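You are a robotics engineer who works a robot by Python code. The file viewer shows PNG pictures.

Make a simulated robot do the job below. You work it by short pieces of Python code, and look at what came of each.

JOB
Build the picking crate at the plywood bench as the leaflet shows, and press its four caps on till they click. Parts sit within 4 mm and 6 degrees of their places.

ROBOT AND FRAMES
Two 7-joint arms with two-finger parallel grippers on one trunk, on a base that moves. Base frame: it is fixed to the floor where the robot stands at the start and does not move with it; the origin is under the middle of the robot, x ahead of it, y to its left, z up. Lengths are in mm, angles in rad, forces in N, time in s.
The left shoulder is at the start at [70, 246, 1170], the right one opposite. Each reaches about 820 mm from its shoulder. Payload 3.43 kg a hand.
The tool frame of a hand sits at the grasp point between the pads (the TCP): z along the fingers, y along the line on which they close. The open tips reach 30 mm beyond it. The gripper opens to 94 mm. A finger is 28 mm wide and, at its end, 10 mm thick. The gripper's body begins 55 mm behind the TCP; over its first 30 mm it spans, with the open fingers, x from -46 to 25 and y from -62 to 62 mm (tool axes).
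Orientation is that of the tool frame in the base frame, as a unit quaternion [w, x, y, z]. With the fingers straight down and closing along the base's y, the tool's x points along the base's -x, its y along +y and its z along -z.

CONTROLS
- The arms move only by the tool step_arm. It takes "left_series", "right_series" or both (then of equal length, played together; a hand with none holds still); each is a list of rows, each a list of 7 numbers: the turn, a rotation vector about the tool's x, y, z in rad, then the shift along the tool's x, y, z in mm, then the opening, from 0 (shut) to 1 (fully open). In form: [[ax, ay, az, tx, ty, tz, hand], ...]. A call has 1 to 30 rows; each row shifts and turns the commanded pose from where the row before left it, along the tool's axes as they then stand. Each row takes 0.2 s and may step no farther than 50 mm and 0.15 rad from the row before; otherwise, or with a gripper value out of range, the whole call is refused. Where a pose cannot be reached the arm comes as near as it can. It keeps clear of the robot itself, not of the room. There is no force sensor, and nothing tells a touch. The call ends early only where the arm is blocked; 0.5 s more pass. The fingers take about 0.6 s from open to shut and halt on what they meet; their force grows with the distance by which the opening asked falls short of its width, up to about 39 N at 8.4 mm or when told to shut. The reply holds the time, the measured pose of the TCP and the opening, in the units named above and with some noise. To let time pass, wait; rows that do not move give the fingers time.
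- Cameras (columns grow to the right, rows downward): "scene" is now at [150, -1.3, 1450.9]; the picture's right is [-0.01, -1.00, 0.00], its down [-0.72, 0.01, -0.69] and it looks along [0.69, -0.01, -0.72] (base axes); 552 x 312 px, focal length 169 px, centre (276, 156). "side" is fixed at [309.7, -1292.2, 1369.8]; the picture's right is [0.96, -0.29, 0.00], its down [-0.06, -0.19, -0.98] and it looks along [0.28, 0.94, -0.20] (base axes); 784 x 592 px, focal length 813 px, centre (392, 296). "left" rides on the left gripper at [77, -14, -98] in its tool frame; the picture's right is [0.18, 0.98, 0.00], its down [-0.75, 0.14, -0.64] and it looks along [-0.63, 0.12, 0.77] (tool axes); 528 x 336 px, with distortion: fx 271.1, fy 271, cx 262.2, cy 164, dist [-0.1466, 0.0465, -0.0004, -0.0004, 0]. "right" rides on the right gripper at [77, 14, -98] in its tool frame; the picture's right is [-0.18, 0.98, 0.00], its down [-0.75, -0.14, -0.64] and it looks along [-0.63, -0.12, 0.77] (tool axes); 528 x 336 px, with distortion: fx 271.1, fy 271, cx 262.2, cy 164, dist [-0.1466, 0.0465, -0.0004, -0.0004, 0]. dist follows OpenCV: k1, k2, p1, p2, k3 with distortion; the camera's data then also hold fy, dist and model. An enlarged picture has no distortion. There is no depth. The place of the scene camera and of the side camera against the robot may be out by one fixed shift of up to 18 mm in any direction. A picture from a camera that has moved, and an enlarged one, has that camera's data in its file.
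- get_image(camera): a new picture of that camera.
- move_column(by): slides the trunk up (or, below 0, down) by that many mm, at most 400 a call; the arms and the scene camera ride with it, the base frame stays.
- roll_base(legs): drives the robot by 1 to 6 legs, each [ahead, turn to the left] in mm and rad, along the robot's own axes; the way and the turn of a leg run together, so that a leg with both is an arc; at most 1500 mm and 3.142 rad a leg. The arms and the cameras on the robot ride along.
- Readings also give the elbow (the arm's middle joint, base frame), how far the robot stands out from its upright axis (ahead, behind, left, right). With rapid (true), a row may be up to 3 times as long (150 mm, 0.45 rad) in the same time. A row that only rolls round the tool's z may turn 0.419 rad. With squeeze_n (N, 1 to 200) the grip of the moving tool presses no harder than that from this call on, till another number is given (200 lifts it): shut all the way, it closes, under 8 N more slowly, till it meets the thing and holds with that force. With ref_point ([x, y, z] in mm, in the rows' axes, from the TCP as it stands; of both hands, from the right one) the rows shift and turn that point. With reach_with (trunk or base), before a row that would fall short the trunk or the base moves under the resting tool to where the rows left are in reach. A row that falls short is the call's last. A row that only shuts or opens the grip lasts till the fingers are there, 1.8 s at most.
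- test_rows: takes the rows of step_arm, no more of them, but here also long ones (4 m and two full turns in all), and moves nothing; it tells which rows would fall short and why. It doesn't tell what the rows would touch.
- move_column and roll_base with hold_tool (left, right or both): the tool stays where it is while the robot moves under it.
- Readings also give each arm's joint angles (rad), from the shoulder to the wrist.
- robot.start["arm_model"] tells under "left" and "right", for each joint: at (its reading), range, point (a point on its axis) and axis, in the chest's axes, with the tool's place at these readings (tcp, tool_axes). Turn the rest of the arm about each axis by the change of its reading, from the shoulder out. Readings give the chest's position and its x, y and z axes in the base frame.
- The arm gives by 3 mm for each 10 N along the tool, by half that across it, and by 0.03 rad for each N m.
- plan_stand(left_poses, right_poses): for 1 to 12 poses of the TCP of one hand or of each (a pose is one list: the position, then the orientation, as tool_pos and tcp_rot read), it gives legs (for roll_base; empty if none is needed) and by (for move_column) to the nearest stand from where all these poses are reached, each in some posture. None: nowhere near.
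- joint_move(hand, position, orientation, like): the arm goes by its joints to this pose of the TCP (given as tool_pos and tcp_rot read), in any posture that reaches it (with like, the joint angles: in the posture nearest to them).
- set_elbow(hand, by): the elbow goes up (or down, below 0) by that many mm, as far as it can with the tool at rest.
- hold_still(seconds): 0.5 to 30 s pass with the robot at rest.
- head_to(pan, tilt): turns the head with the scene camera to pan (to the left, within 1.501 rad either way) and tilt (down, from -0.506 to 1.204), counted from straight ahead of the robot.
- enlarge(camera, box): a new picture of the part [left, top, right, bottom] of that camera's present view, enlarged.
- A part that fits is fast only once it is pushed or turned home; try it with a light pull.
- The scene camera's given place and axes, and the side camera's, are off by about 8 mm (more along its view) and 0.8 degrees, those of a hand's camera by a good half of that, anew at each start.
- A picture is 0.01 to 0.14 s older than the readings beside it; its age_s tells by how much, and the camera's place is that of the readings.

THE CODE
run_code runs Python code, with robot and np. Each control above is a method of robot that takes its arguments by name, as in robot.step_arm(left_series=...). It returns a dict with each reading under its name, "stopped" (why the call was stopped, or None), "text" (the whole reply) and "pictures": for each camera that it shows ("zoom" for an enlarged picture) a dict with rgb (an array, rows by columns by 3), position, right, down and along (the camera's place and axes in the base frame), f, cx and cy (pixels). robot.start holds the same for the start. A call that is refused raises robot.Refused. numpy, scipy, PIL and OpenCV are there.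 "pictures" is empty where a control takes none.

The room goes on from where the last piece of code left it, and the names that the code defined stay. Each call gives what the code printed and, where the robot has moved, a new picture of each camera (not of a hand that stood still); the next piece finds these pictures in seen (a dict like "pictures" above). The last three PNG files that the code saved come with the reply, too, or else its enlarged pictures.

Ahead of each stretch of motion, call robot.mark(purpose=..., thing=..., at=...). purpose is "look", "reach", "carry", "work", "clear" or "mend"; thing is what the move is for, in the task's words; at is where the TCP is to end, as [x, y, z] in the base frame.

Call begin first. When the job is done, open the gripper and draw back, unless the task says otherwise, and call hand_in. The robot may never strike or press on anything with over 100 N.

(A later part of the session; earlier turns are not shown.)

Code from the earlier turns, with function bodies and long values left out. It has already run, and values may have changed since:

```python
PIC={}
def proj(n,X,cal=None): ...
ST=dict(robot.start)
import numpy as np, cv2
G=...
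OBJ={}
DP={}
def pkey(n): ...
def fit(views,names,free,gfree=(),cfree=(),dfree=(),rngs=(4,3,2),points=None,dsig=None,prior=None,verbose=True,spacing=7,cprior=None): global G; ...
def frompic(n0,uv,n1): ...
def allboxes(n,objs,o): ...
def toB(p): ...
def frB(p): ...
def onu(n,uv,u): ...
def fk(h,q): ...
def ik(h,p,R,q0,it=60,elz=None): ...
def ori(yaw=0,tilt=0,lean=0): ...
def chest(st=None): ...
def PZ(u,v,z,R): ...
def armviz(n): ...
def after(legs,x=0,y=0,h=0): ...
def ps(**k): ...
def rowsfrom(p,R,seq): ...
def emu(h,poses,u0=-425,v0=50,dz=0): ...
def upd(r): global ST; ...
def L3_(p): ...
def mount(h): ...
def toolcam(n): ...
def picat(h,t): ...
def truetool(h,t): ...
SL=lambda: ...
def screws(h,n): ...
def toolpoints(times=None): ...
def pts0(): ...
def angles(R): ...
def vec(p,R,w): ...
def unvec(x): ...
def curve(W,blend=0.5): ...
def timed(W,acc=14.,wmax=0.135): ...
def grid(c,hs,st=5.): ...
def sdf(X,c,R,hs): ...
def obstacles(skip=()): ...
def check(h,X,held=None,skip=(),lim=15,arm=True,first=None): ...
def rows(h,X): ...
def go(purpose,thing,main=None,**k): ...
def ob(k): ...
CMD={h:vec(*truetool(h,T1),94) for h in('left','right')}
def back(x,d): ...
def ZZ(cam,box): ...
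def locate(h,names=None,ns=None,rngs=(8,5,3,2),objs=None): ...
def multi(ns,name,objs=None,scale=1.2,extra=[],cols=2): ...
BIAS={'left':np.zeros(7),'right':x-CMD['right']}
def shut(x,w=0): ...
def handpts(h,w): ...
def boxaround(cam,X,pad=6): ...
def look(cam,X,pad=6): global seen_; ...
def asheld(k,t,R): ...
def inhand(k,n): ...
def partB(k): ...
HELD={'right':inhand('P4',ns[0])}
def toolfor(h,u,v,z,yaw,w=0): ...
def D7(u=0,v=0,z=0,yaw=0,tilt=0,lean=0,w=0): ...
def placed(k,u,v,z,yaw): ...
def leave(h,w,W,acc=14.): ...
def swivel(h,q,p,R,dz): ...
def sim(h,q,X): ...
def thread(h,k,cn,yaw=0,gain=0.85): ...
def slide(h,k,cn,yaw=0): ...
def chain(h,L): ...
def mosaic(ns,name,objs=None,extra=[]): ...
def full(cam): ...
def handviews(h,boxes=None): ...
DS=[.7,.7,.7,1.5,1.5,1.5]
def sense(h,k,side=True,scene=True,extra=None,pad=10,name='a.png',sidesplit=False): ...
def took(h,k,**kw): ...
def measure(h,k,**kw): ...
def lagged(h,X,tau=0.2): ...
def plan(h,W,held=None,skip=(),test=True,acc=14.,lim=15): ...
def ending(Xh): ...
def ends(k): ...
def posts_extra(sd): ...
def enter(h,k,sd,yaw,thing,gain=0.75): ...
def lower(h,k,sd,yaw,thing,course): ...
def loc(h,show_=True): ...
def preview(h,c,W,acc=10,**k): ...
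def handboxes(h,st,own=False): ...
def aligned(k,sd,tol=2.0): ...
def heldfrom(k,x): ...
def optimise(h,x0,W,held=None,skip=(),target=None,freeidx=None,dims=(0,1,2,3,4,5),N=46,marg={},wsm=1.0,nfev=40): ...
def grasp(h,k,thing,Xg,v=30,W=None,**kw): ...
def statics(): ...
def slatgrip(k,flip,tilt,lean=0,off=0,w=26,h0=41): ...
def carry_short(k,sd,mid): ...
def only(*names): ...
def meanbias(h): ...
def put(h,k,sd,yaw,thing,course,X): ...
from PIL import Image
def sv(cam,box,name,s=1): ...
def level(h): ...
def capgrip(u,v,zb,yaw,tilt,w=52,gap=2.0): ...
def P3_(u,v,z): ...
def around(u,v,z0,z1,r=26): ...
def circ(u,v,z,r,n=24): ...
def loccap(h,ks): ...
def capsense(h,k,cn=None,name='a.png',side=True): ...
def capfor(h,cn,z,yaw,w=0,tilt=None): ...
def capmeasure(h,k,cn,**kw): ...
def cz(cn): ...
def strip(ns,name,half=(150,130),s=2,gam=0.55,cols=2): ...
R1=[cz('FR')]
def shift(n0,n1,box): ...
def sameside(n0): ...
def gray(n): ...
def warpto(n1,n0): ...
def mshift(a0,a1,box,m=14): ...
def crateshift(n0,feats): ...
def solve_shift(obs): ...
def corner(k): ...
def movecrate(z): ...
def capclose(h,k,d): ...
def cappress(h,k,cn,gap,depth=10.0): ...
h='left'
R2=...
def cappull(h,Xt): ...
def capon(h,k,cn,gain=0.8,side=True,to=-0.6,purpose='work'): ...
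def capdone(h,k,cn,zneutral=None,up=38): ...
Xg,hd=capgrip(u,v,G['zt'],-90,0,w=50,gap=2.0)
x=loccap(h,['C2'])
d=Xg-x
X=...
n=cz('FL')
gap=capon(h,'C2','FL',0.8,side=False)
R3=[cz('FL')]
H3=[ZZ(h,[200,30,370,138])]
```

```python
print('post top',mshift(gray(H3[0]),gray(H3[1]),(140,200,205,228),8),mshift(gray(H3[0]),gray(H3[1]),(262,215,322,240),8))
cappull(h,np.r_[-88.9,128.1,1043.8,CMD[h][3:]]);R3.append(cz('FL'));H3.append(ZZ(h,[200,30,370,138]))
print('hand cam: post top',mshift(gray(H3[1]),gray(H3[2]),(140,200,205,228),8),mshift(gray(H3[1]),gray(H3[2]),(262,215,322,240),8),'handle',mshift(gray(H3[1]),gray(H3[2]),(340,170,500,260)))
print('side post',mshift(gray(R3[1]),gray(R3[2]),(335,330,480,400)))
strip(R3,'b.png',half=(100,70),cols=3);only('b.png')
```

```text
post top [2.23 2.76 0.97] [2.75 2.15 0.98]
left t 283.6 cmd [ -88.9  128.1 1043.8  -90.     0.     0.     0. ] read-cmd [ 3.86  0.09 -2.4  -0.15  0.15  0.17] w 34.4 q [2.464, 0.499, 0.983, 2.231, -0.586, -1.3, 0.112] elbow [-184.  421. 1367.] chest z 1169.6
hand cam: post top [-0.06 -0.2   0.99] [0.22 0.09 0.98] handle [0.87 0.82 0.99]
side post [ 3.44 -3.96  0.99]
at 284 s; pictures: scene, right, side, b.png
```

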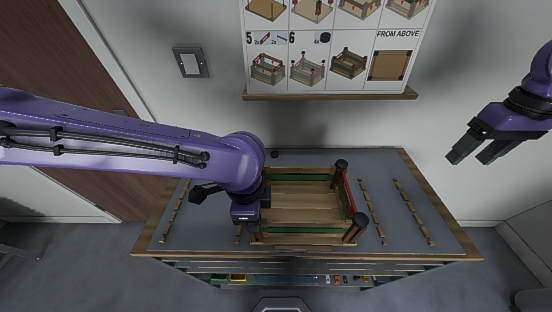

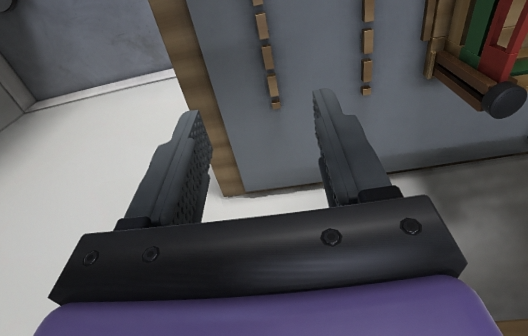

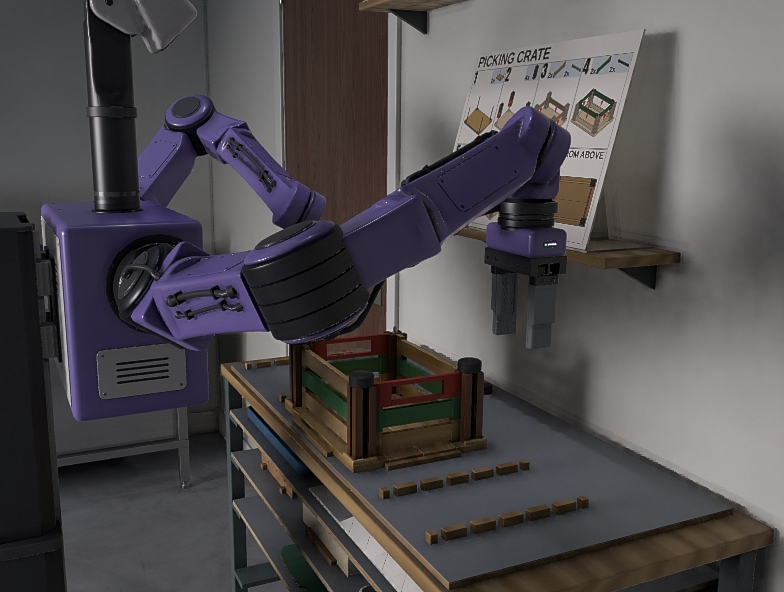

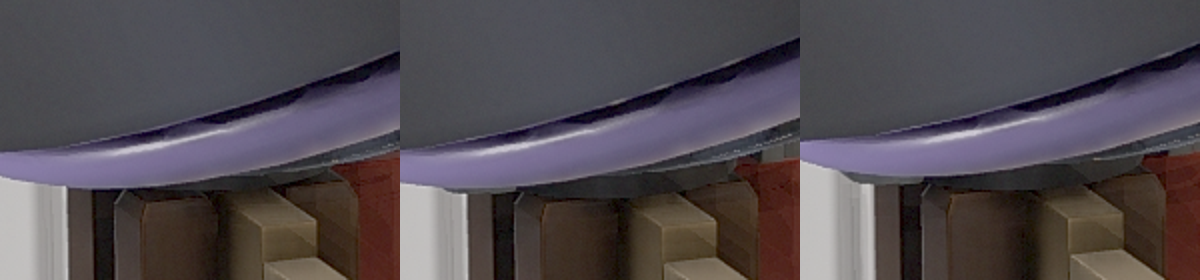

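```python
capdone(h,'C2','FL',1041.0,36)
u,v,_=ob('C4')
for yaw,tl in [(0,15),(-10,15),(-20,12),(-20,15),(-20,20),(-30,15),(-30,20),(-40,15),(-40,20),(-50,20),(-60,20)]:
    x,_=capgrip(u,v,G['zt'],yaw,tl,w=50)
    L=[D7(120,260,1020,yaw,tl,0,50),D7(205,215,950,yaw,tl,0,50),x+D7(z=22),x];P=np.vstack([np.linspace(a,b_,8)[1:] for a,b_ in zip([CMD[h]]+L[:-1],L)])
    o=sim(h,ST['left_joint angles'],P);print(yaw,tl,'q',np.round(o[-1][0],2),'elbow',toB(o[-1][2]).round(0),check(h,np.array([x+D7(z=22),x]),None,['C4','mat'],45,arm=False))
only()
```

```text
0.096] elbow [-200.  425. 1378.] chest z 1169.8
0 15 q [ 1.79 -0.15  0.66  0.74 -0.52 -1.14  0.96] elbow [-685.  439. 1210.] tip-h2 -3.9@0.3, tip-mat 1.7@2.0, wrist-bracket 6.5@1.0, finger-L2 7.9@0.7, wrist-shelf 8.1@1.0, tip-P3 10.6@0.3, tip-L2 14.6@0.7, tip-G2 17.3@0.7, finger-G2 21.4@0.7, finger-P3 22.8@0.7, wrist-leaflet 23.1@1.0, finger-h2 23.3@0.3, tip-C2 23.3@0.0, finger-rods 23.8@0.3, tip-rods 24.1@0.3, body-rods 24.7@0.7, cam-L2 25.7@2.0, body-P3 29.2@0.7, body-L2 29.5@0.7, tip-g2 30.1@0.3, finger-mat 30.5@2.0, cam-P3 30.9@2.0, tip-L4 31.7@0.7, body-wall 33.4@1.0, flange-bracket 34.3@1.0, tip-P1 38.5@0.0, flange-shelf 38.6@0.7, body-h2 39.6@0.7, cam-G2 40.7@2.0, tip-wall 41.1@1.0, tip-L3 42.6@0.0
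-10 15 q [ 1.79 -0.1   0.72  0.77 -0.56 -1.12  0.78] elbow [-682.  450. 1209.] tip-h2 -3.5@0.3, tip-mat 1.7@2.0, wrist-bracket 3.1@1.0, finger-L2 5.3@0.7, wrist-shelf 8.1@1.0, tip-P3 10.5@0.3, tip-L2 12.1@0.7, tip-G2 14.7@0.7, cam-P3 17.6@2.0, finger-P3 18.9@0.7, finger-G2 20.0@0.7, wrist-leaflet 23.1@1.0, finger-h2 23.2@0.3, tip-C2 23.3@0.0, finger-rods 23.9@0.3, body-rods 24.2@0.7, tip-rods 24.7@0.3, cam-L2 25.0@2.0, body-wall 28.6@1.0, body-P3 29.2@0.7, body-L2 29.5@0.7, tip-g2 29.9@0.3, tip-L4 30.1@0.7, finger-mat 30.5@2.0, flange-bracket 32.1@1.0, cam-rods 34.8@1.7, tip-wall 35.3@1.0, flange-shelf 36.9@0.7, cam-G2 37.0@2.0, tip-P1 38.5@0.0, body-h2 38.5@0.7, boom-P3 40.7@2.0, finger-wall 40.9@1.0, tip-L3 42.6@0.0
-20 12 q [ 1.73 -0.11  0.77  0.66 -0.5  -1.23  0.56] elbow [-681.  446. 1194.] wrist-bracket -5.9@1.0, tip-h2 -3.3@0.3, tip-mat 1.8@2.0, finger-L2 4.2@0.7, wrist-shelf 6.1@1.0, tip-L2 10.5@0.7, tip-P3 10.5@0.3, tip-G2 12.4@0.7, finger-P3 15.8@0.7, finger-G2 19.6@0.7, cam-P3 20.7@2.0, body-wall 20.8@1.0, wrist-leaflet 21.1@1.0, finger-h2 23.1@0.3, tip-C2 23.3@0.0, finger-rods 24.0@0.3, flange-bracket 24.5@1.0, tip-rods 25.3@0.3, body-rods 25.4@0.7, tip-L4 27.9@0.7, tip-g2 29.7@0.3, body-P3 30.2@0.7, body-L2 30.4@0.7, flange-shelf 30.7@0.7, finger-mat 30.9@2.0, tip-wall 31.0@1.0, cam-L2 32.8@2.0, finger-wall 33.8@1.0, cam-rods 34.5@2.0, tip-P1 38.5@0.0, body-h2 39.2@0.7, tip-L3 42.6@0.0, finger-g2 44.2@0.7
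-20 15 q [ 1.77 -0.06  0.77  0.78 -0.58 -1.12  0.58] elbow [-679.  459. 1206.] tip-h2 -3.7@0.3, wrist-bracket 0.3@1.0, tip-mat 1.7@2.0, finger-L2 3.3@0.7, wrist-shelf 8.1@1.0, tip-L2 10.2@0.7, tip-P3 10.5@0.3, tip-G2 12.5@0.7, finger-P3 15.1@0.7, cam-P3 15.7@2.0, finger-G2 19.2@0.7, finger-h2 23.0@0.3, wrist-leaflet 23.1@1.0, tip-C2 23.3@0.0, body-rods 23.3@0.7, finger-rods 24.3@0.3, body-wall 24.8@1.0, tip-rods 25.5@0.3, cam-L2 27.8@2.0, tip-L4 28.3@0.7, body-P3 29.2@0.7, cam-rods 29.4@1.7, body-L2 29.4@0.7, tip-g2 29.8@0.3, flange-bracket 29.9@1.0, tip-wall 30.2@1.0, finger-mat 30.5@2.0, finger-wall 34.5@1.0, flange-shelf 35.0@0.7, body-h2 37.1@0.7, tip-P1 38.5@0.0, cam-G2 39.2@2.0, boom-P3 40.7@2.0, cam-h2 41.5@2.0, tip-L3 42.6@0.0, finger-g2 43.9@0.7
-20 20 q [ 1.83 -0.    0.77  0.95 -0.72 -0.95  0.64] elbow [-677.  477. 1222.] tip-h2 -3.5@0.3, finger-L2 1.2@0.7, tip-mat 1.7@2.0, cam-P3 7.3@1.7, tip-L2 9.1@0.7, tip-P3 10.8@0.3, wrist-bracket 11.7@1.0, tip-G2 12.1@0.7, wrist-shelf 12.8@1.0, finger-P3 13.7@0.7, finger-G2 18.0@0.7, cam-L2 19.4@1.7, body-rods 19.6@0.7, cam-rods 20.6@1.3, finger-h2 22.6@0.3, tip-C2 23.3@0.0, finger-rods 25.0@0.3, tip-rods 25.9@0.3, cam-G2 26.7@2.0, body-P3 27.4@0.7, body-L2 27.6@0.7, wrist-leaflet 27.8@1.0, tip-L4 28.7@0.7, finger-mat 29.5@2.0, tip-g2 29.7@0.3, tip-wall 30.0@1.0, boom-P3 30.6@2.0, body-wall 32.4@1.0, cam-h2 32.8@1.7, body-h2 33.2@0.7, finger-wall 36.7@1.0, cam-g2 38.4@2.0, tip-P1 38.5@0.0, flange-bracket 39.7@1.0, tip-L3 42.6@0.0, boom-L2 42.7@2.0, finger-g2 42.8@0.7, flange-shelf 42.9@0.7, boom-rods 43.8@1.7
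-30 15 q [ 1.75 -0.04  0.83  0.77 -0.58 -1.13  0.38] elbow [-676.  466. 1201.] tip-h2 -3.8@0.3, wrist-bracket -2.0@1.0, tip-mat 1.7@2.0, finger-L2 1.9@0.7, wrist-shelf 8.1@1.0, tip-L2 8.7@0.7, tip-P3 10.6@0.3, tip-G2 10.8@0.7, finger-P3 11.2@0.7, finger-G2 16.3@0.7, cam-P3 21.9@2.0, body-wall 22.0@1.0, body-rods 22.2@0.7, finger-h2 22.7@0.3, wrist-leaflet 23.1@1.0, tip-C2 23.3@0.0, finger-rods 24.7@0.3, tip-L4 25.6@0.7, tip-wall 26.1@1.0, tip-rods 26.1@0.3, flange-bracket 27.8@1.0, finger-wall 28.9@1.0, body-P3 29.2@0.7, body-L2 29.4@0.7, tip-g2 29.5@0.3, finger-mat 30.5@2.0, flange-shelf 32.7@0.7, cam-rods 34.5@1.7, body-h2 35.3@0.7, cam-L2 35.8@2.0, tip-P1 38.5@0.0, finger-g2 40.9@0.7, tip-L3 42.6@0.0
-30 20 q [ 1.8   0.04  0.83  0.93 -0.71 -0.96  0.41] elbow [-674.  487. 1215.] tip-h2 -3.3@0.3, finger-L2 0.3@0.7, tip-mat 1.7@2.0, tip-L2 7.7@0.7, wrist-bracket 9.4@1.0, finger-P3 9.5@0.7, tip-G2 10.5@0.7, tip-P3 10.9@0.3, wrist-shelf 12.8@1.0, cam-P3 14.2@1.7, finger-G2 15.2@0.7, body-rods 18.6@0.7, finger-rods 21.3@0.7, finger-h2 22.3@0.3, tip-C2 23.3@0.0, tip-L4 25.8@0.7, tip-wall 25.9@1.0, tip-rods 26.6@0.3, cam-rods 27.1@1.3, body-P3 27.4@0.7, body-L2 27.6@0.7, wrist-leaflet 27.8@1.0, body-wall 29.0@1.0, tip-g2 29.4@0.3, finger-mat 29.5@2.0, cam-L2 29.8@1.7, finger-wall 31.0@1.0, body-h2 31.6@0.7, cam-G2 35.7@2.0, boom-P3 37.3@2.0, flange-bracket 37.6@1.0, tip-P1 38.5@0.0, cam-h2 39.4@1.7, finger-g2 39.7@0.7, flange-shelf 39.8@0.7, tip-L3 42.6@0.0, cam-g2 44.5@2.0
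-40 15 q [ 1.72 -0.02  0.88  0.74 -0.57 -1.16  0.18] elbow [-675.  470. 1194.] wrist-bracket -4.5@1.0, tip-h2 -3.4@0.3, finger-L2 0.9@0.7, tip-mat 1.7@2.0, finger-P3 7.4@0.7, tip-L2 7.8@0.7, wrist-shelf 8.1@1.0, tip-G2 9.6@0.7, tip-P3 11.1@0.3, finger-G2 14.1@0.7, body-wall 20.3@1.0, body-rods 20.9@0.7, finger-rods 21.9@0.7, finger-h2 22.5@0.3, tip-wall 22.9@1.0, wrist-leaflet 23.1@1.0, tip-C2 23.3@0.0, tip-L4 23.5@0.7, finger-wall 24.3@1.0, flange-bracket 25.5@1.0, tip-rods 26.6@0.3, body-P3 29.2@0.7, tip-g2 29.4@0.3, body-L2 29.4@0.7, flange-shelf 30.2@0.7, finger-mat 30.5@2.0, cam-P3 31.8@2.0, body-h2 33.3@0.7, finger-g2 37.2@0.7, tip-P1 38.5@0.0, tip-L3 42.6@0.0
-40 20 q [ 1.76  0.07  0.89  0.9  -0.67 -1.    0.19] elbow [-672.  494. 1206.] tip-h2 -3.8@0.3, finger-L2 -0.5@0.7, tip-mat 1.7@2.0, finger-P3 5.4@0.7, wrist-bracket 6.6@1.0, tip-L2 6.9@0.7, tip-G2 9.2@0.7, tip-P3 11.4@0.7, wrist-shelf 12.8@1.0, finger-G2 13.2@0.7, body-rods 17.7@0.7, finger-rods 18.1@0.7, finger-h2 22.2@0.3, tip-wall 22.8@1.0, tip-C2 23.3@0.0, tip-L4 23.6@0.7, finger-wall 26.0@1.0, cam-P3 26.2@1.7, body-wall 26.5@1.0, tip-rods 27.0@0.3, body-P3 27.4@0.7, body-L2 27.6@0.7, wrist-leaflet 27.8@1.0, tip-g2 29.2@0.3, finger-mat 29.5@2.0, body-h2 29.9@0.7, flange-bracket 35.2@1.0, finger-g2 35.9@0.7, flange-shelf 36.4@0.7, tip-P1 38.5@0.0, cam-rods 42.2@1.3, tip-L3 42.6@0.0
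-50 20 q [ 1.72  0.08  0.94  0.84 -0.62 -1.05 -0.04] elbow [-670.  496. 1197.] tip-h2 -3.2@0.3, finger-L2 -1.1@0.7, finger-P3 1.4@0.7, tip-mat 1.7@2.0, wrist-bracket 2.9@1.0, tip-L2 6.7@0.7, tip-G2 8.0@0.7, tip-P3 8.1@0.7, finger-G2 12.6@0.7, wrist-shelf 12.8@1.0, finger-rods 15.2@0.7, body-rods 17.1@0.7, tip-wall 20.8@1.0, body-wall 21.3@1.0, finger-wall 22.2@1.0, finger-h2 22.2@0.3, tip-L4 22.2@0.7, tip-C2 23.3@0.0, tip-rods 24.8@0.7, body-P3 27.4@0.7, wrist-leaflet 27.4@0.7, body-L2 27.6@0.7, body-h2 28.5@0.7, tip-g2 28.9@0.3, finger-mat 29.5@2.0, flange-bracket 31.3@1.0, finger-g2 31.6@0.7, flange-shelf 32.8@0.7, tip-P1 38.5@0.0, tip-S2 42.4@0.7, tip-L3 42.6@0.0, cam-P3 45.0@1.7
-60 20 q [ 1.68  0.07  0.99  0.76 -0.56 -1.14 -0.26] elbow [-670.  492. 1186.] tip-h2 -3.8@0.3, finger-L2 -0.5@0.7, finger-P3 -0.1@0.7, wrist-bracket 0.8@1.0, tip-mat 1.7@2.0, tip-P3 4.9@0.7, tip-L2 7.0@0.7, tip-G2 8.1@0.7, wrist-shelf 10.7@0.7, finger-rods 11.7@0.7, finger-G2 12.6@0.7, body-wall 16.3@1.0, body-rods 17.0@0.7, finger-h2 18.7@0.7, finger-wall 19.4@1.0, tip-wall 19.9@1.0, tip-rods 20.9@0.7, tip-L4 21.8@0.7, wrist-leaflet 22.6@0.7, tip-C2 23.3@0.0, body-P3 27.4@0.7, finger-g2 27.6@0.7, body-h2 27.7@0.7, flange-bracket 27.9@1.0, body-L2 28.0@0.7, tip-g2 28.7@0.3, flange-shelf 28.9@0.7, finger-mat 29.5@2.0, tip-P1 38.5@0.0, tip-S2 39.3@0.7, tip-L3 42.6@0.0, flange-leaflet 44.1@0.7
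at 286 s; pictures: scene, left, side
```

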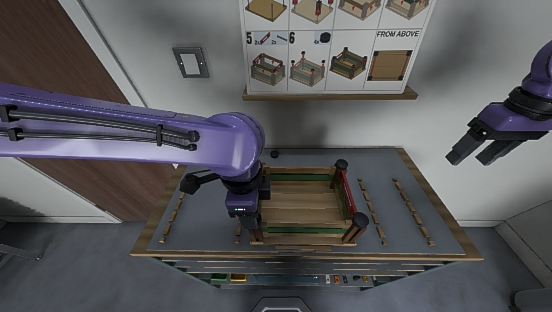

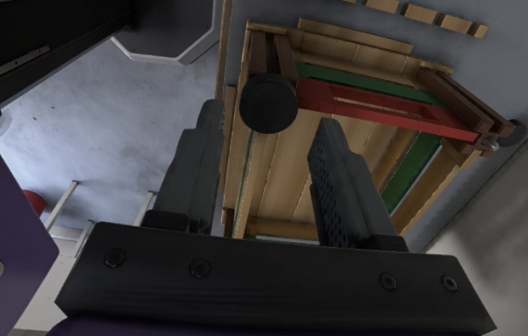

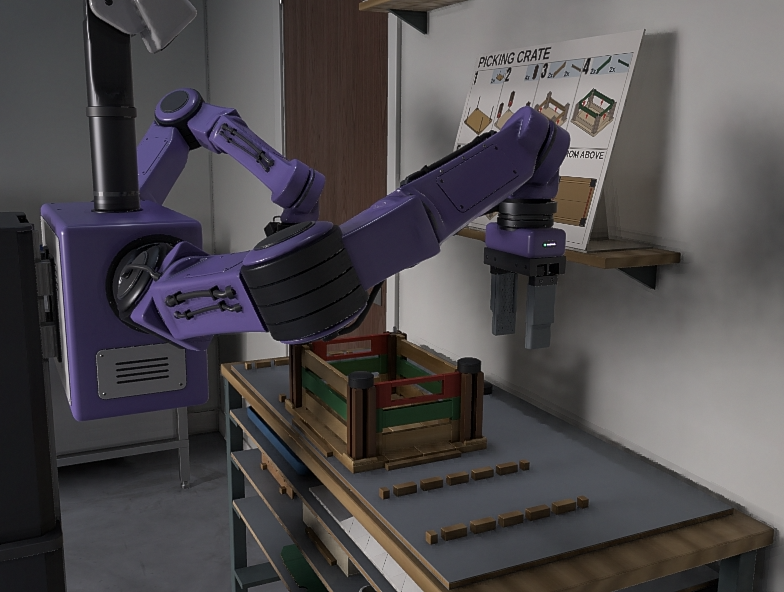

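```python
for yaw,tl in [(-30,20),(-40,18),(-40,22),(-40,26),(-50,22),(-50,26),(-60,26)]:
    x,_=capgrip(u,v,G['zt'],yaw,tl,w=54)
    print(yaw,tl,check(h,np.array([x+D7(z=6),x]),None,['C4','mat'],50,arm=False,first=x+D7(z=6)))
a0=R2[-1];n1=sameside(a0);sBR=mshift(gray(a0),warpto(n1,a0),(300,310,480,420))
a1=R3[1];n2=sameside(a1);sFL=mshift(gray(a1),warpto(n2,a1),(335,330,480,400))
a2=R1[-1];n3=sameside(a2);sFR=mshift(gray(a2),warpto(n3,a2),(320,260,490,400));print(sBR,sFL,sFR)
z_=solve_shift([(a0,(88,-135,1000),sBR[:2]),(a1,(-88,112,1000),sFL[:2]),(a2,(-88,-140,1005),sFR[:2])]);only()
```

```text
-30 20 tip-mat 1.7@2.0, cam-P3 14.2@0.0, wrist-bracket 23.7@0.0, tip-wall 24.9@0.0, cam-rods 27.1@0.0, wrist-shelf 28.8@0.0, body-wall 29.0@0.0, finger-mat 29.5@2.0, cam-L2 29.8@0.0, finger-wall 30.0@0.0, cam-G2 35.7@2.0, boom-P3 37.3@2.0, cam-h2 39.4@0.0, wrist-leaflet 43.8@0.0, cam-g2 44.5@2.0, boom-rods 49.8@0.0
-40 18 tip-mat 1.7@2.0, wrist-bracket 15.8@0.0, tip-wall 21.3@0.0, body-wall 23.8@0.0, finger-wall 23.8@0.0, wrist-shelf 26.7@0.0, cam-P3 28.5@0.0, finger-mat 29.9@2.0, wrist-leaflet 41.7@0.0, cam-rods 44.0@0.0, flange-bracket 44.9@0.0, cam-L2 48.9@0.0
-40 22 tip-mat 1.6@2.0, tip-wall 21.7@0.0, cam-P3 24.3@0.0, wrist-bracket 25.2@0.0, finger-wall 25.7@0.0, finger-mat 29.1@2.0, body-wall 29.3@0.0, wrist-shelf 31.1@0.0, cam-rods 40.7@0.0, boom-P3 44.8@1.7, wrist-leaflet 46.1@0.0, cam-L2 46.9@0.0
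-40 26 tip-mat 1.6@2.0, cam-P3 21.3@0.0, tip-wall 22.1@0.0, finger-wall 27.6@0.0, finger-mat 28.1@2.0, body-wall 34.7@0.0, wrist-bracket 36.2@0.0, wrist-shelf 36.5@0.0, cam-rods 38.4@0.0, boom-P3 40.4@0.0, cam-L2 45.6@0.0, cam-G2 46.7@2.0, cam-h2 49.0@0.0
-50 22 tip-mat 1.6@2.0, tip-wall 19.4@0.0, finger-wall 21.4@0.0, wrist-bracket 22.1@0.0, body-wall 23.3@0.0, finger-mat 29.1@2.0, wrist-shelf 31.1@0.0, cam-P3 44.2@0.0, wrist-leaflet 46.1@0.0, flange-bracket 49.4@0.0
-50 26 tip-mat 1.6@2.0, tip-wall 19.8@0.0, finger-wall 23.0@0.0, body-wall 27.4@0.0, finger-mat 28.1@2.0, wrist-bracket 33.6@0.0, wrist-shelf 36.5@0.0, cam-P3 43.4@0.0
-60 26 tip-mat 1.6@2.0, tip-wall 18.6@0.0, finger-wall 19.6@0.0, body-wall 21.1@0.0, finger-mat 28.1@2.0, wrist-bracket 31.8@0.0, wrist-shelf 36.5@0.0
[-1.37  0.06  0.98] [ 2.   -1.2   0.99] [-2.43 -0.67  0.96]
shift u,v [0.35 0.46] turn deg -0.26 res px [ 0.31 -0.   -0.12  0.13 -0.19 -0.23]
at 286 s; pictures: 1324_zoom.png, 1325_zoom.png, 1326_zoom.png
```

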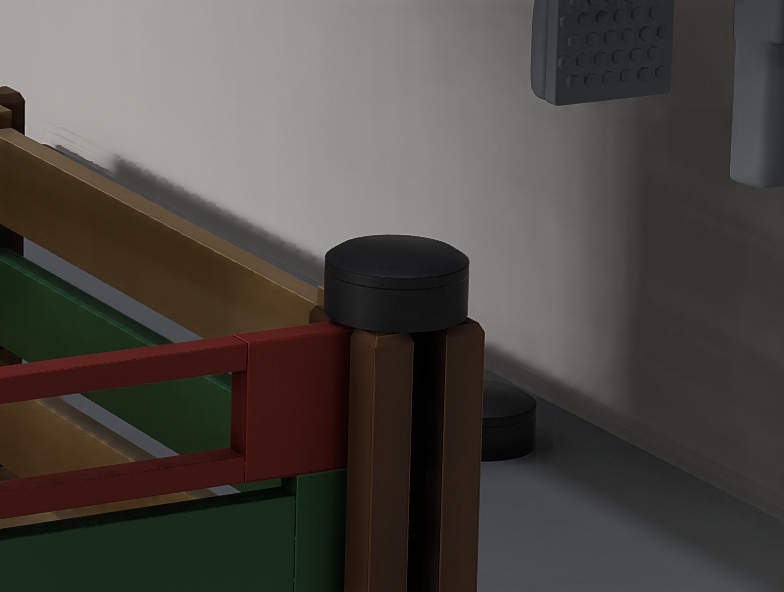

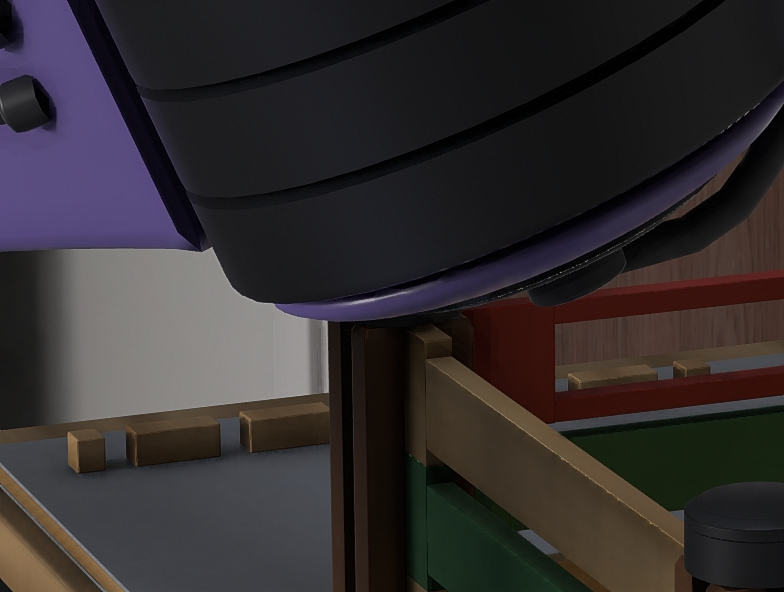

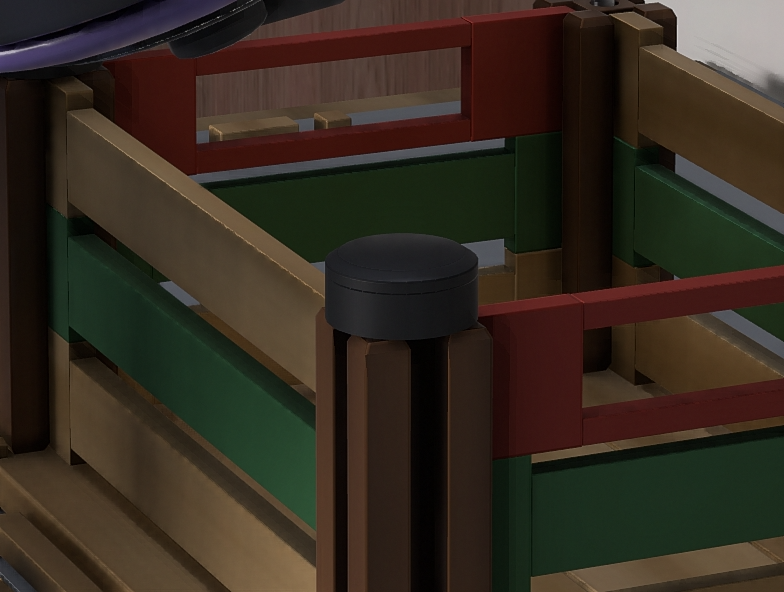

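```python
movecrate(z_);print([corner(k).round(2) for k in('FL','FR','BL','BR')])
u,v,_=ob('C4');Xg,hd=capgrip(u,v,G['zt'],-47,23,w=54);print(Xg,hd[1])
dirx=np.array([np.cos(np.radians(47)),-np.sin(np.radians(47))])
Xa=Xg+D7(u=-42*dirx[0],v=-42*dirx[1],z=9)
W=[(D7(60,275,1070,-72,12,0,50),46),(D7(178,215,945,-55,21,0,54),40),(Xa,18)]
X=plan(h,W,acc=11,lim=34);print(X.round(0))
print(check(h,np.array([Xa,Xg]),None,(),34,first=Xa))
print(robot.test_rows(left_series=rows(h,np.vstack([X,Xg])))['text'])
o=sim(h,ST['left_joint angles'],np.vstack([X,Xg]));print(np.round([a[0] for a in o[::3]],2))
```

```text
[array([-86.99, 128.15]), array([ -87., -128.]), array([ 89.11, 128.15]), array([  89.1 , -128.01])]
[247.12  92.66 922.73 -47.    23.     0.    54.  ] [ 7.85  0.   34.36]
left 16 rows: tip-mat 10.6@16.0, tip-C4 18.6@16.0, tip-C2 20.7@3.0, tip-rods 26.5@2.3, body-P3 29.7@14.0, tip-rackpeg 30.1@11.0, wrist-shelf 30.5@15.3 | ik err 0.1 q_end [ 1.87  0.26  0.87  1.21 -0.74 -0.85  0.07]
   lagged, before the end: tip-C2 20.1@4.0, tip-mat 20.7@14.0, tip-rods 26.5@3.3, tip-rackpeg 31.2@12.0, body-P3 33.4@14.0
   every row is in reach
[[ -84.  132. 1077.  -89.    0.    0.   48.]
 [ -72.  144. 1076.  -88.    1.    0.   48.]
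 [ -52.  163. 1074.  -86.    3.    0.   49.]
 [ -24.  188. 1071.  -82.    5.    0.   49.]
 [  10.  214. 1064.  -78.    8.    0.   50.]
 [  45.  235. 1053.  -73.   11.    0.   50.]
 [  80.  248. 1037.  -69.   13.    0.   51.]
 [ 108.  249. 1018.  -65.   16.    0.   52.]
 [ 132.  238.  994.  -62.   17.    0.   52.]
 [ 154.  221.  974.  -58.   19.    0.   53.]
 [ 172.  201.  958.  -55.   20.    0.   53.]
 [ 187.  181.  948.  -53.   21.    0.   54.]
 [ 199.  162.  940.  -51.   22.    0.   54.]
 [ 209.  144.  935.  -49.   23.    0.   54.]
 [ 216.  129.  933.  -48.   23.    0.   54.]
 [ 218.  123.  932.  -47.   23.    0.   54.]]
tip-mat 1.6@2.0, tip-C4 8.4@2.0, finger-C4 19.7@2.0, tip-wall 20.0@2.0, finger-wall 23.0@2.0, body-wall 26.3@2.0, finger-mat 28.8@2.0, wrist-shelf 30.6@0.0, wrist-bracket 30.8@2.0 | ik err 0.0 q_end [ 1.74  0.13  0.95  0.94 -0.71 -0.95  0.03]
every row is in reach
[[ 2.54  0.53  1.01  2.2  -0.47 -1.39  0.1 ]
 [ 2.49  0.71  0.88  2.12 -0.56 -1.4   0.01]
 [ 2.31  0.79  0.82  1.83 -0.66 -1.27 -0.13]
 [ 2.06  0.62  0.84  1.57 -0.74 -1.01 -0.12]
 [ 1.92  0.4   0.86  1.35 -0.75 -0.88 -0.01]
 [ 1.87  0.26  0.87  1.21 -0.74 -0.85  0.07]]
at 286 s; pictures: scene, side
```

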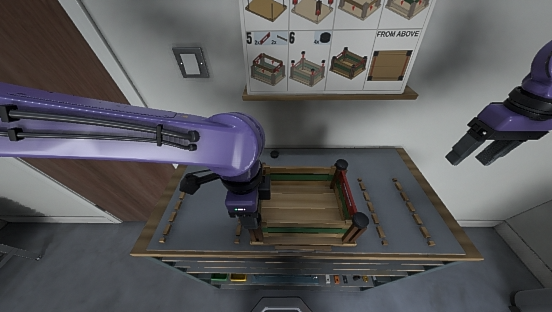

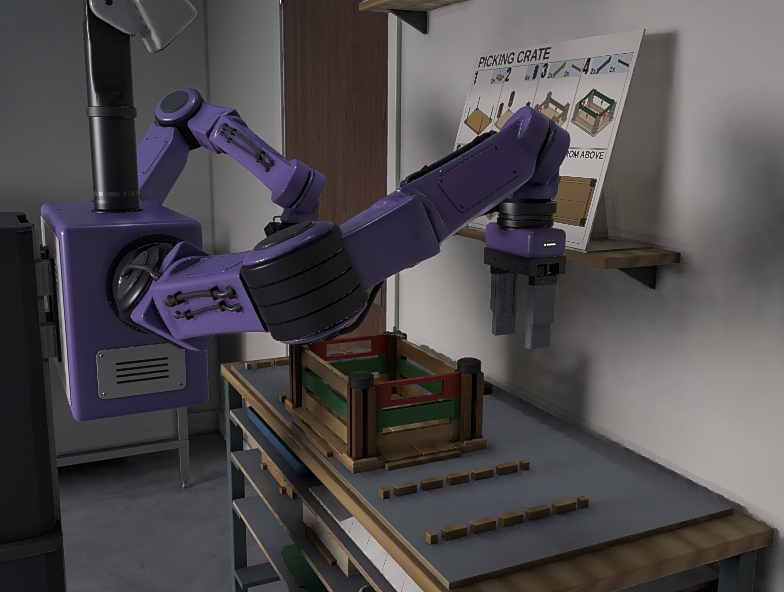

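```python
s_=check(h,np.vstack([X,Xg]),None,(),70);print([a for a in s_.split(', ') if 'shelf' in a or 'bracket' in a or 'arm' in a])
go('reach','cap',left=X)
nf=full(h);key=pkey(nf);DP.pop(key,None);E=around(u,v,888,905,24);q=np.array(proj(nf,E))[:,:2];print(q.min(0),q.max(0))
nz=ZZ(h,[190,80,370,200]);n3=look('scene',np.vstack([E,around(*corner('BL'),950,1010,20)]),4);n4=look('side',E,4)
fit([(n,OBJ) for n in [nf,nz,n3,n4]],list(OBJ),[OBJ['C4']],dfree=[key,pkey(n3)],rngs=(6,4,2),dsig=DS,spacing=6,verbose=False)
x=vec(*toolcam(nf),CMD[h][6]);BIAS[h]=x-CMD[h];print('C4',np.round(ob('C4'),2),'true',x,'bias',BIAS[h],DP[key]);mosaic([nf,nz,n3,n4],'a.png')
```

```text
['wrist-shelf 30.5@15.3', 'wrist-bracket 30.8@17.0', 'forearm-shelf 33.4@17.0', 'forearm-bracket 40.8@17.0', 'forearm-leaflet 54.2@17.0', 'flange-bracket 57.9@17.0', 'flange-shelf 62.0@14.3']
left t 289.2 cmd [218.47 123.38 931.73 -47.    23.     0.    54.  ] read-cmd [ 2.57  1.01  0.67 -0.3   0.02  0.05] w 53.4 q [1.861, 0.265, 0.88, 1.197, -0.738, -0.866, 0.052] elbow [ -85.  358. 1234.] chest z 1170.7
[204.26 105.45] [307.82 179.83]
C4 [251.22  87.77  -8.33] true [220.93 123.82 932.05 -47.12  23.18   0.12  54.  ] bias [ 2.46  0.44  0.32 -0.12  0.18  0.12  0.  ] [ 0.35 -1.09 -0.16  0.85  0.28  0.04]
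at 289 s; pictures: scene, left, side, a.png
```

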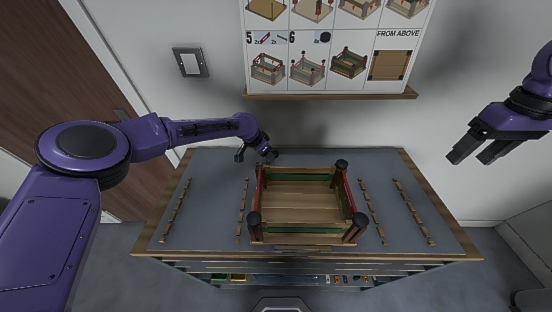

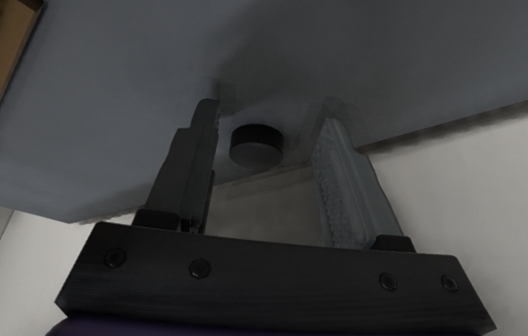

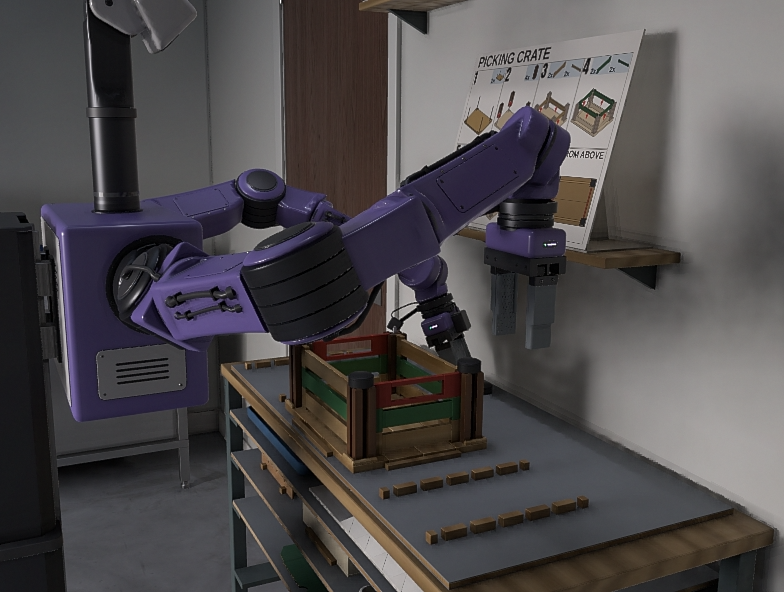

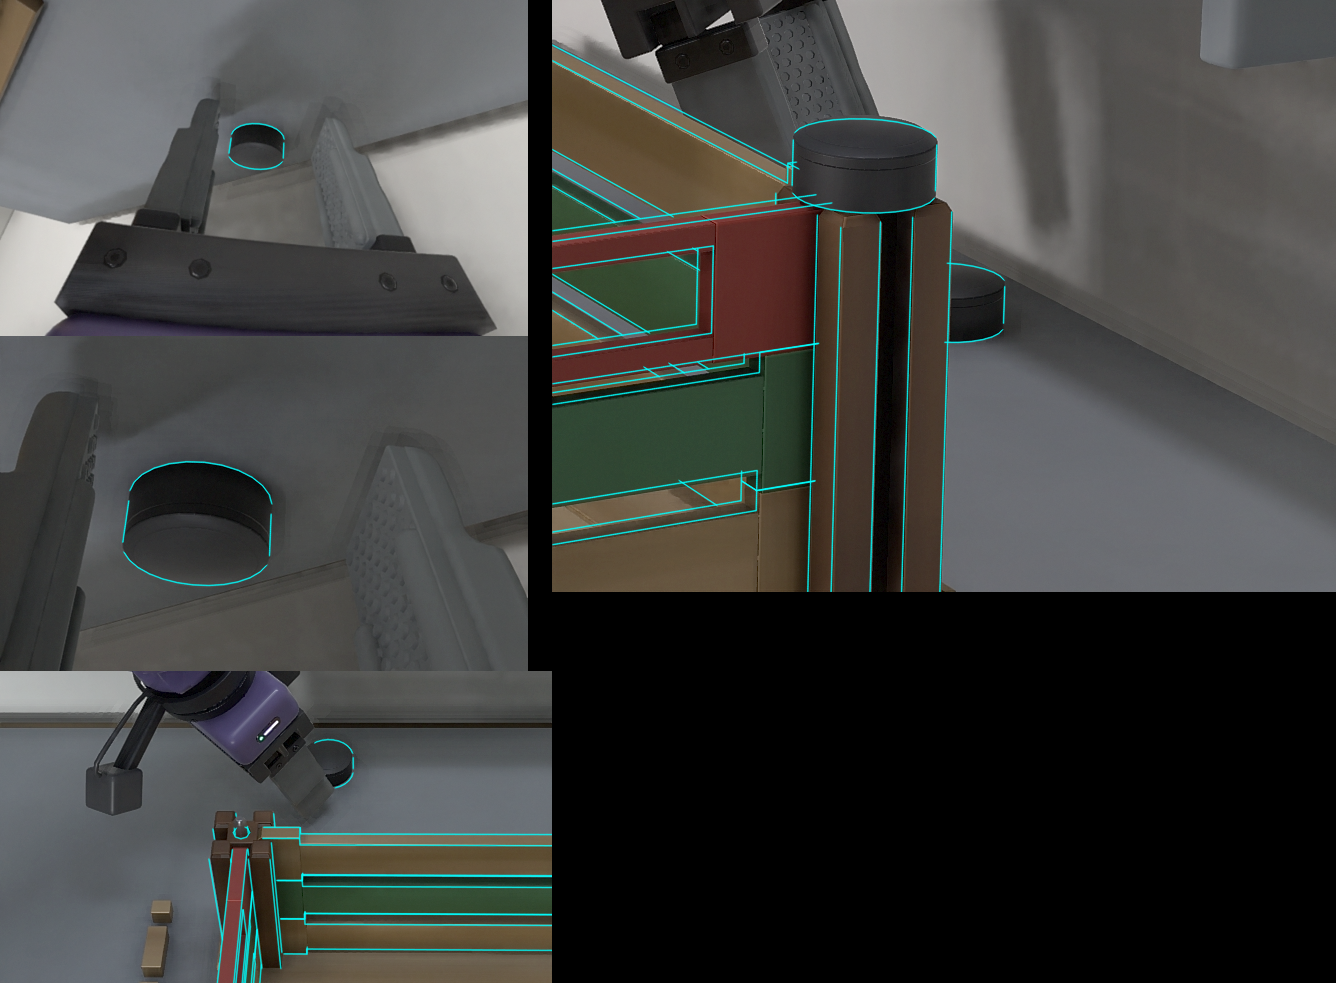

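```python
u,v,_=ob('C4');Xg,hd=capgrip(u,v,G['zt'],-47,23,w=52)
X=timed([(CMD[h],46),(Xg-BIAS[h]+D7(z=1.6),14)],acc=7);print(check(h,X,None,(),25))
go('reach','cap',left=X)
nf=full(h);key=pkey(nf);DP.pop(key,None);E=around(u,v,888,905,24)
nz=ZZ(h,[190,60,370,175]);n3=look('scene',np.vstack([E,around(*corner('BL'),950,1010,20)]),4);n4=look('side',E,4)
fit([(n,OBJ) for n in [nf,nz,n3,n4]],list(OBJ),[],dfree=[key,pkey(n3)],rngs=(6,4,2),dsig=DS,spacing=6,verbose=False)
x=vec(*toolcam(nf),CMD[h][6]);BIAS[h]=x-CMD[h];print('true',x,'bias',BIAS[h],DP[key],'off',x-Xg);mosaic([nf,nz,n3,n4],'a.png')
```

```text
tip-mat 2.8@5.0, tip-C4 5.4@5.0, finger-C4 20.5@5.0, tip-wall 23.4@5.0 | ik err 0.1 q_end [ 1.76  0.12  0.92  0.96 -0.69 -0.94  0.03]
left t 290.8 cmd [244.54  91.86 924.01 -46.88  22.82  -0.12  52.  ] read-cmd [ 1.3  -0.32  1.29 -0.    0.03  0.44] w 52.0 q [1.759, 0.119, 0.92, 0.948, -0.667, -0.946, 0.017] elbow [ -72.  318. 1204.] chest z 1170.7
true [245.54  91.72 925.21 -46.81  22.96   0.32  52.  ] bias [ 1.   -0.14  1.2   0.07  0.14  0.44  0.  ] [ 0.74  0.32  0.46 -0.17  0.49  0.11] off [-1.46 -0.59  2.48  0.19 -0.04  0.32  0.  ]
at 291 s; pictures: scene, left, side, a.png
```

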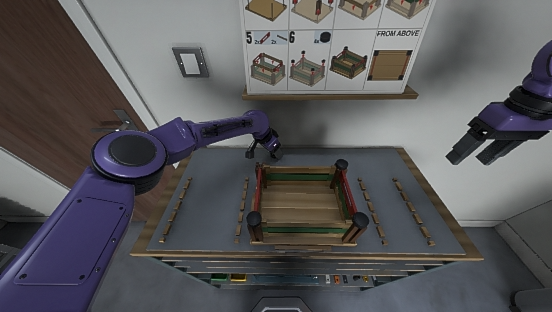

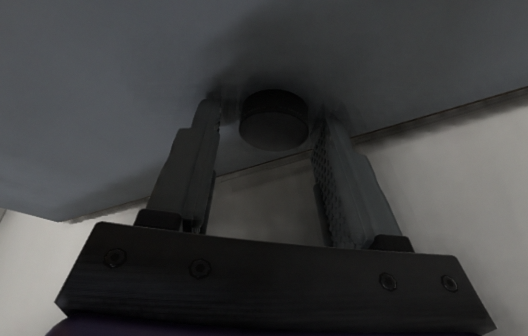

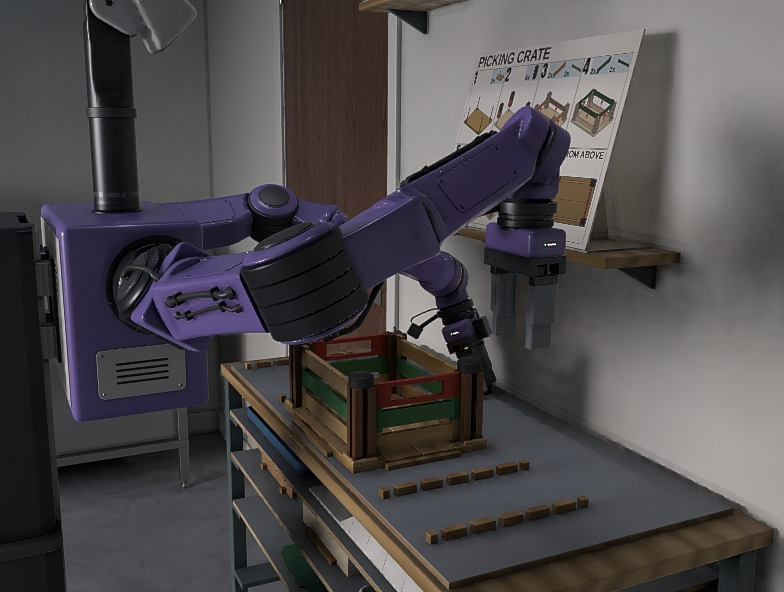

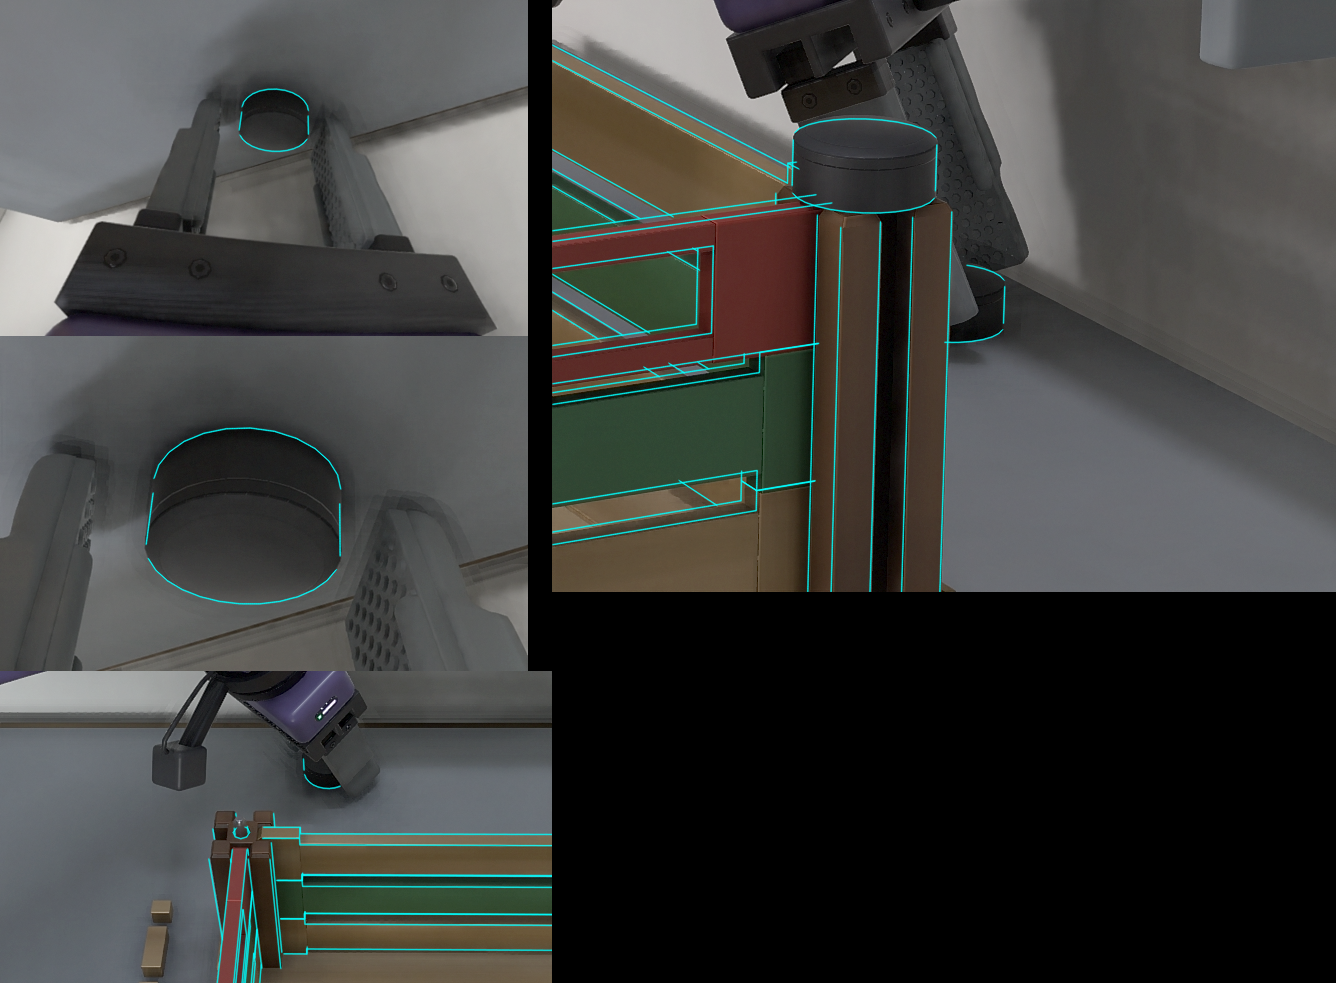

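```python
d=Xg-x;d[3:]=0;d[2]-=0.4
V=capclose(h,'C4',d)
a=HELD[h][2][:,2];print('tilt for level',np.degrees(np.arctan2(-a[0],-a[2])))
Xh=capfor(h,'BL',G['zr']+5,-80,tilt=23)-np.array([1.0,-0.4,0.6,0,0,0,0]);print(Xh);c0=CMD[h]
W=[(c0+D7(u=-6,v=7,z=9),20,6),(D7(192,185,945,-55,23,0,0),40),(D7(140,225,1070,-72,23,0,0),40),(Xh+D7(z=24),46,14),(Xh,8)]
X=plan(h,W,held=HELD[h],skip=['C4'],acc=11,lim=32);print(X.round(0))
print(robot.test_rows(left_series=rows(h,np.vstack([X,Xh-D7(z=32)])))['text'])
```

```text
left t 292.0 cmd [246.    92.45 921.13 -46.88  22.82  -0.12   0.  ] read-cmd [ 1.46  0.47  0.97 -0.    0.03  0.44] w 34.4 q [1.745, 0.112, 0.922, 0.925, -0.663, -0.949, 0.007] elbow [ -75.  317. 1202.] chest z 1170.7
C4 foot at [250.27  88.07 888.73] axis lean deg [ 0.16 -0.27] | in hand [ 8.35  0.02 32.62] [-22.57  -0.36] | bias [ 0.97 -0.63  0.9   0.03  0.07  0.44] DP [ 0.06  0.11  0.07 -0.08  0.03  0.  ]
tilt for level 23.202159054005165
[  87.21  133.53 1057.22  -80.     23.     -0.      0.  ]
left 15 rows: held-mat -0.4@0.0, tip-mat -0.0@0.0, held-rods 4.4@15.0, tip-rods 13.6@15.0, held-P3 14.6@15.0, held-h2 14.8@15.0, held-L2 14.9@15.0, tip-P3 15.0@15.0, tip-h2 15.2@15.0, tip-L2 23.5@15.0, wrist-shelf 27.1@3.0, finger-mat 27.2@0.0, body-wall 27.4@0.0, tip-wall 28.3@0.0, forearm-shelf 30.0@2.0, wrist-bracket 30.6@1.0, finger-wall 31.3@0.0 | ik err 0.1 q_end [ 2.15  0.62  1.03  1.73 -0.59 -1.16 -0.25]
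   lagged, before the end: held-mat -0.4@0.0, tip-mat -0.0@0.0, held-rods 22.9@13.0, tip-rods 27.0@13.0, wrist-shelf 27.2@4.3, finger-mat 27.2@0.0, body-wall 27.4@0.0, tip-wall 28.3@0.0, wrist-bracket 31.3@2.0, finger-wall 31.3@0.0, held-P3 31.7@11.3
   every row is in reach
[[ 243.   96.  925.  -47.   23.   -0.    0.]
 [ 236.  107.  931.  -48.   23.   -0.    0.]
 [ 223.  129.  935.  -50.   23.   -0.    0.]
 [ 207.  157.  942.  -53.   23.   -0.    0.]
 [ 191.  180.  960.  -56.   23.   -0.    0.]
 [ 174.  198.  989.  -61.   23.   -0.    0.]
 [ 159.  209. 1023.  -66.   23.   -0.    0.]
 [ 144.  210. 1051.  -70.   23.   -0.    0.]
 [ 129.  200. 1068.  -73.   23.   -0.    0.]
 [ 114.  179. 1076.  -76.   23.   -0.    0.]
 [ 100.  155. 1079.  -78.   23.   -0.    0.]
 [  91.  140. 1080.  -79.   23.   -0.    0.]
 [  87.  134. 1071.  -80.   23.   -0.    0.]
 [  87.  134. 1063.  -80.   23.   -0.    0.]
 [  87.  134. 1057.  -80.   23.   -0.    0.]]
every row is in reach
at 292 s; pictures: scene, left, side, a.png
```

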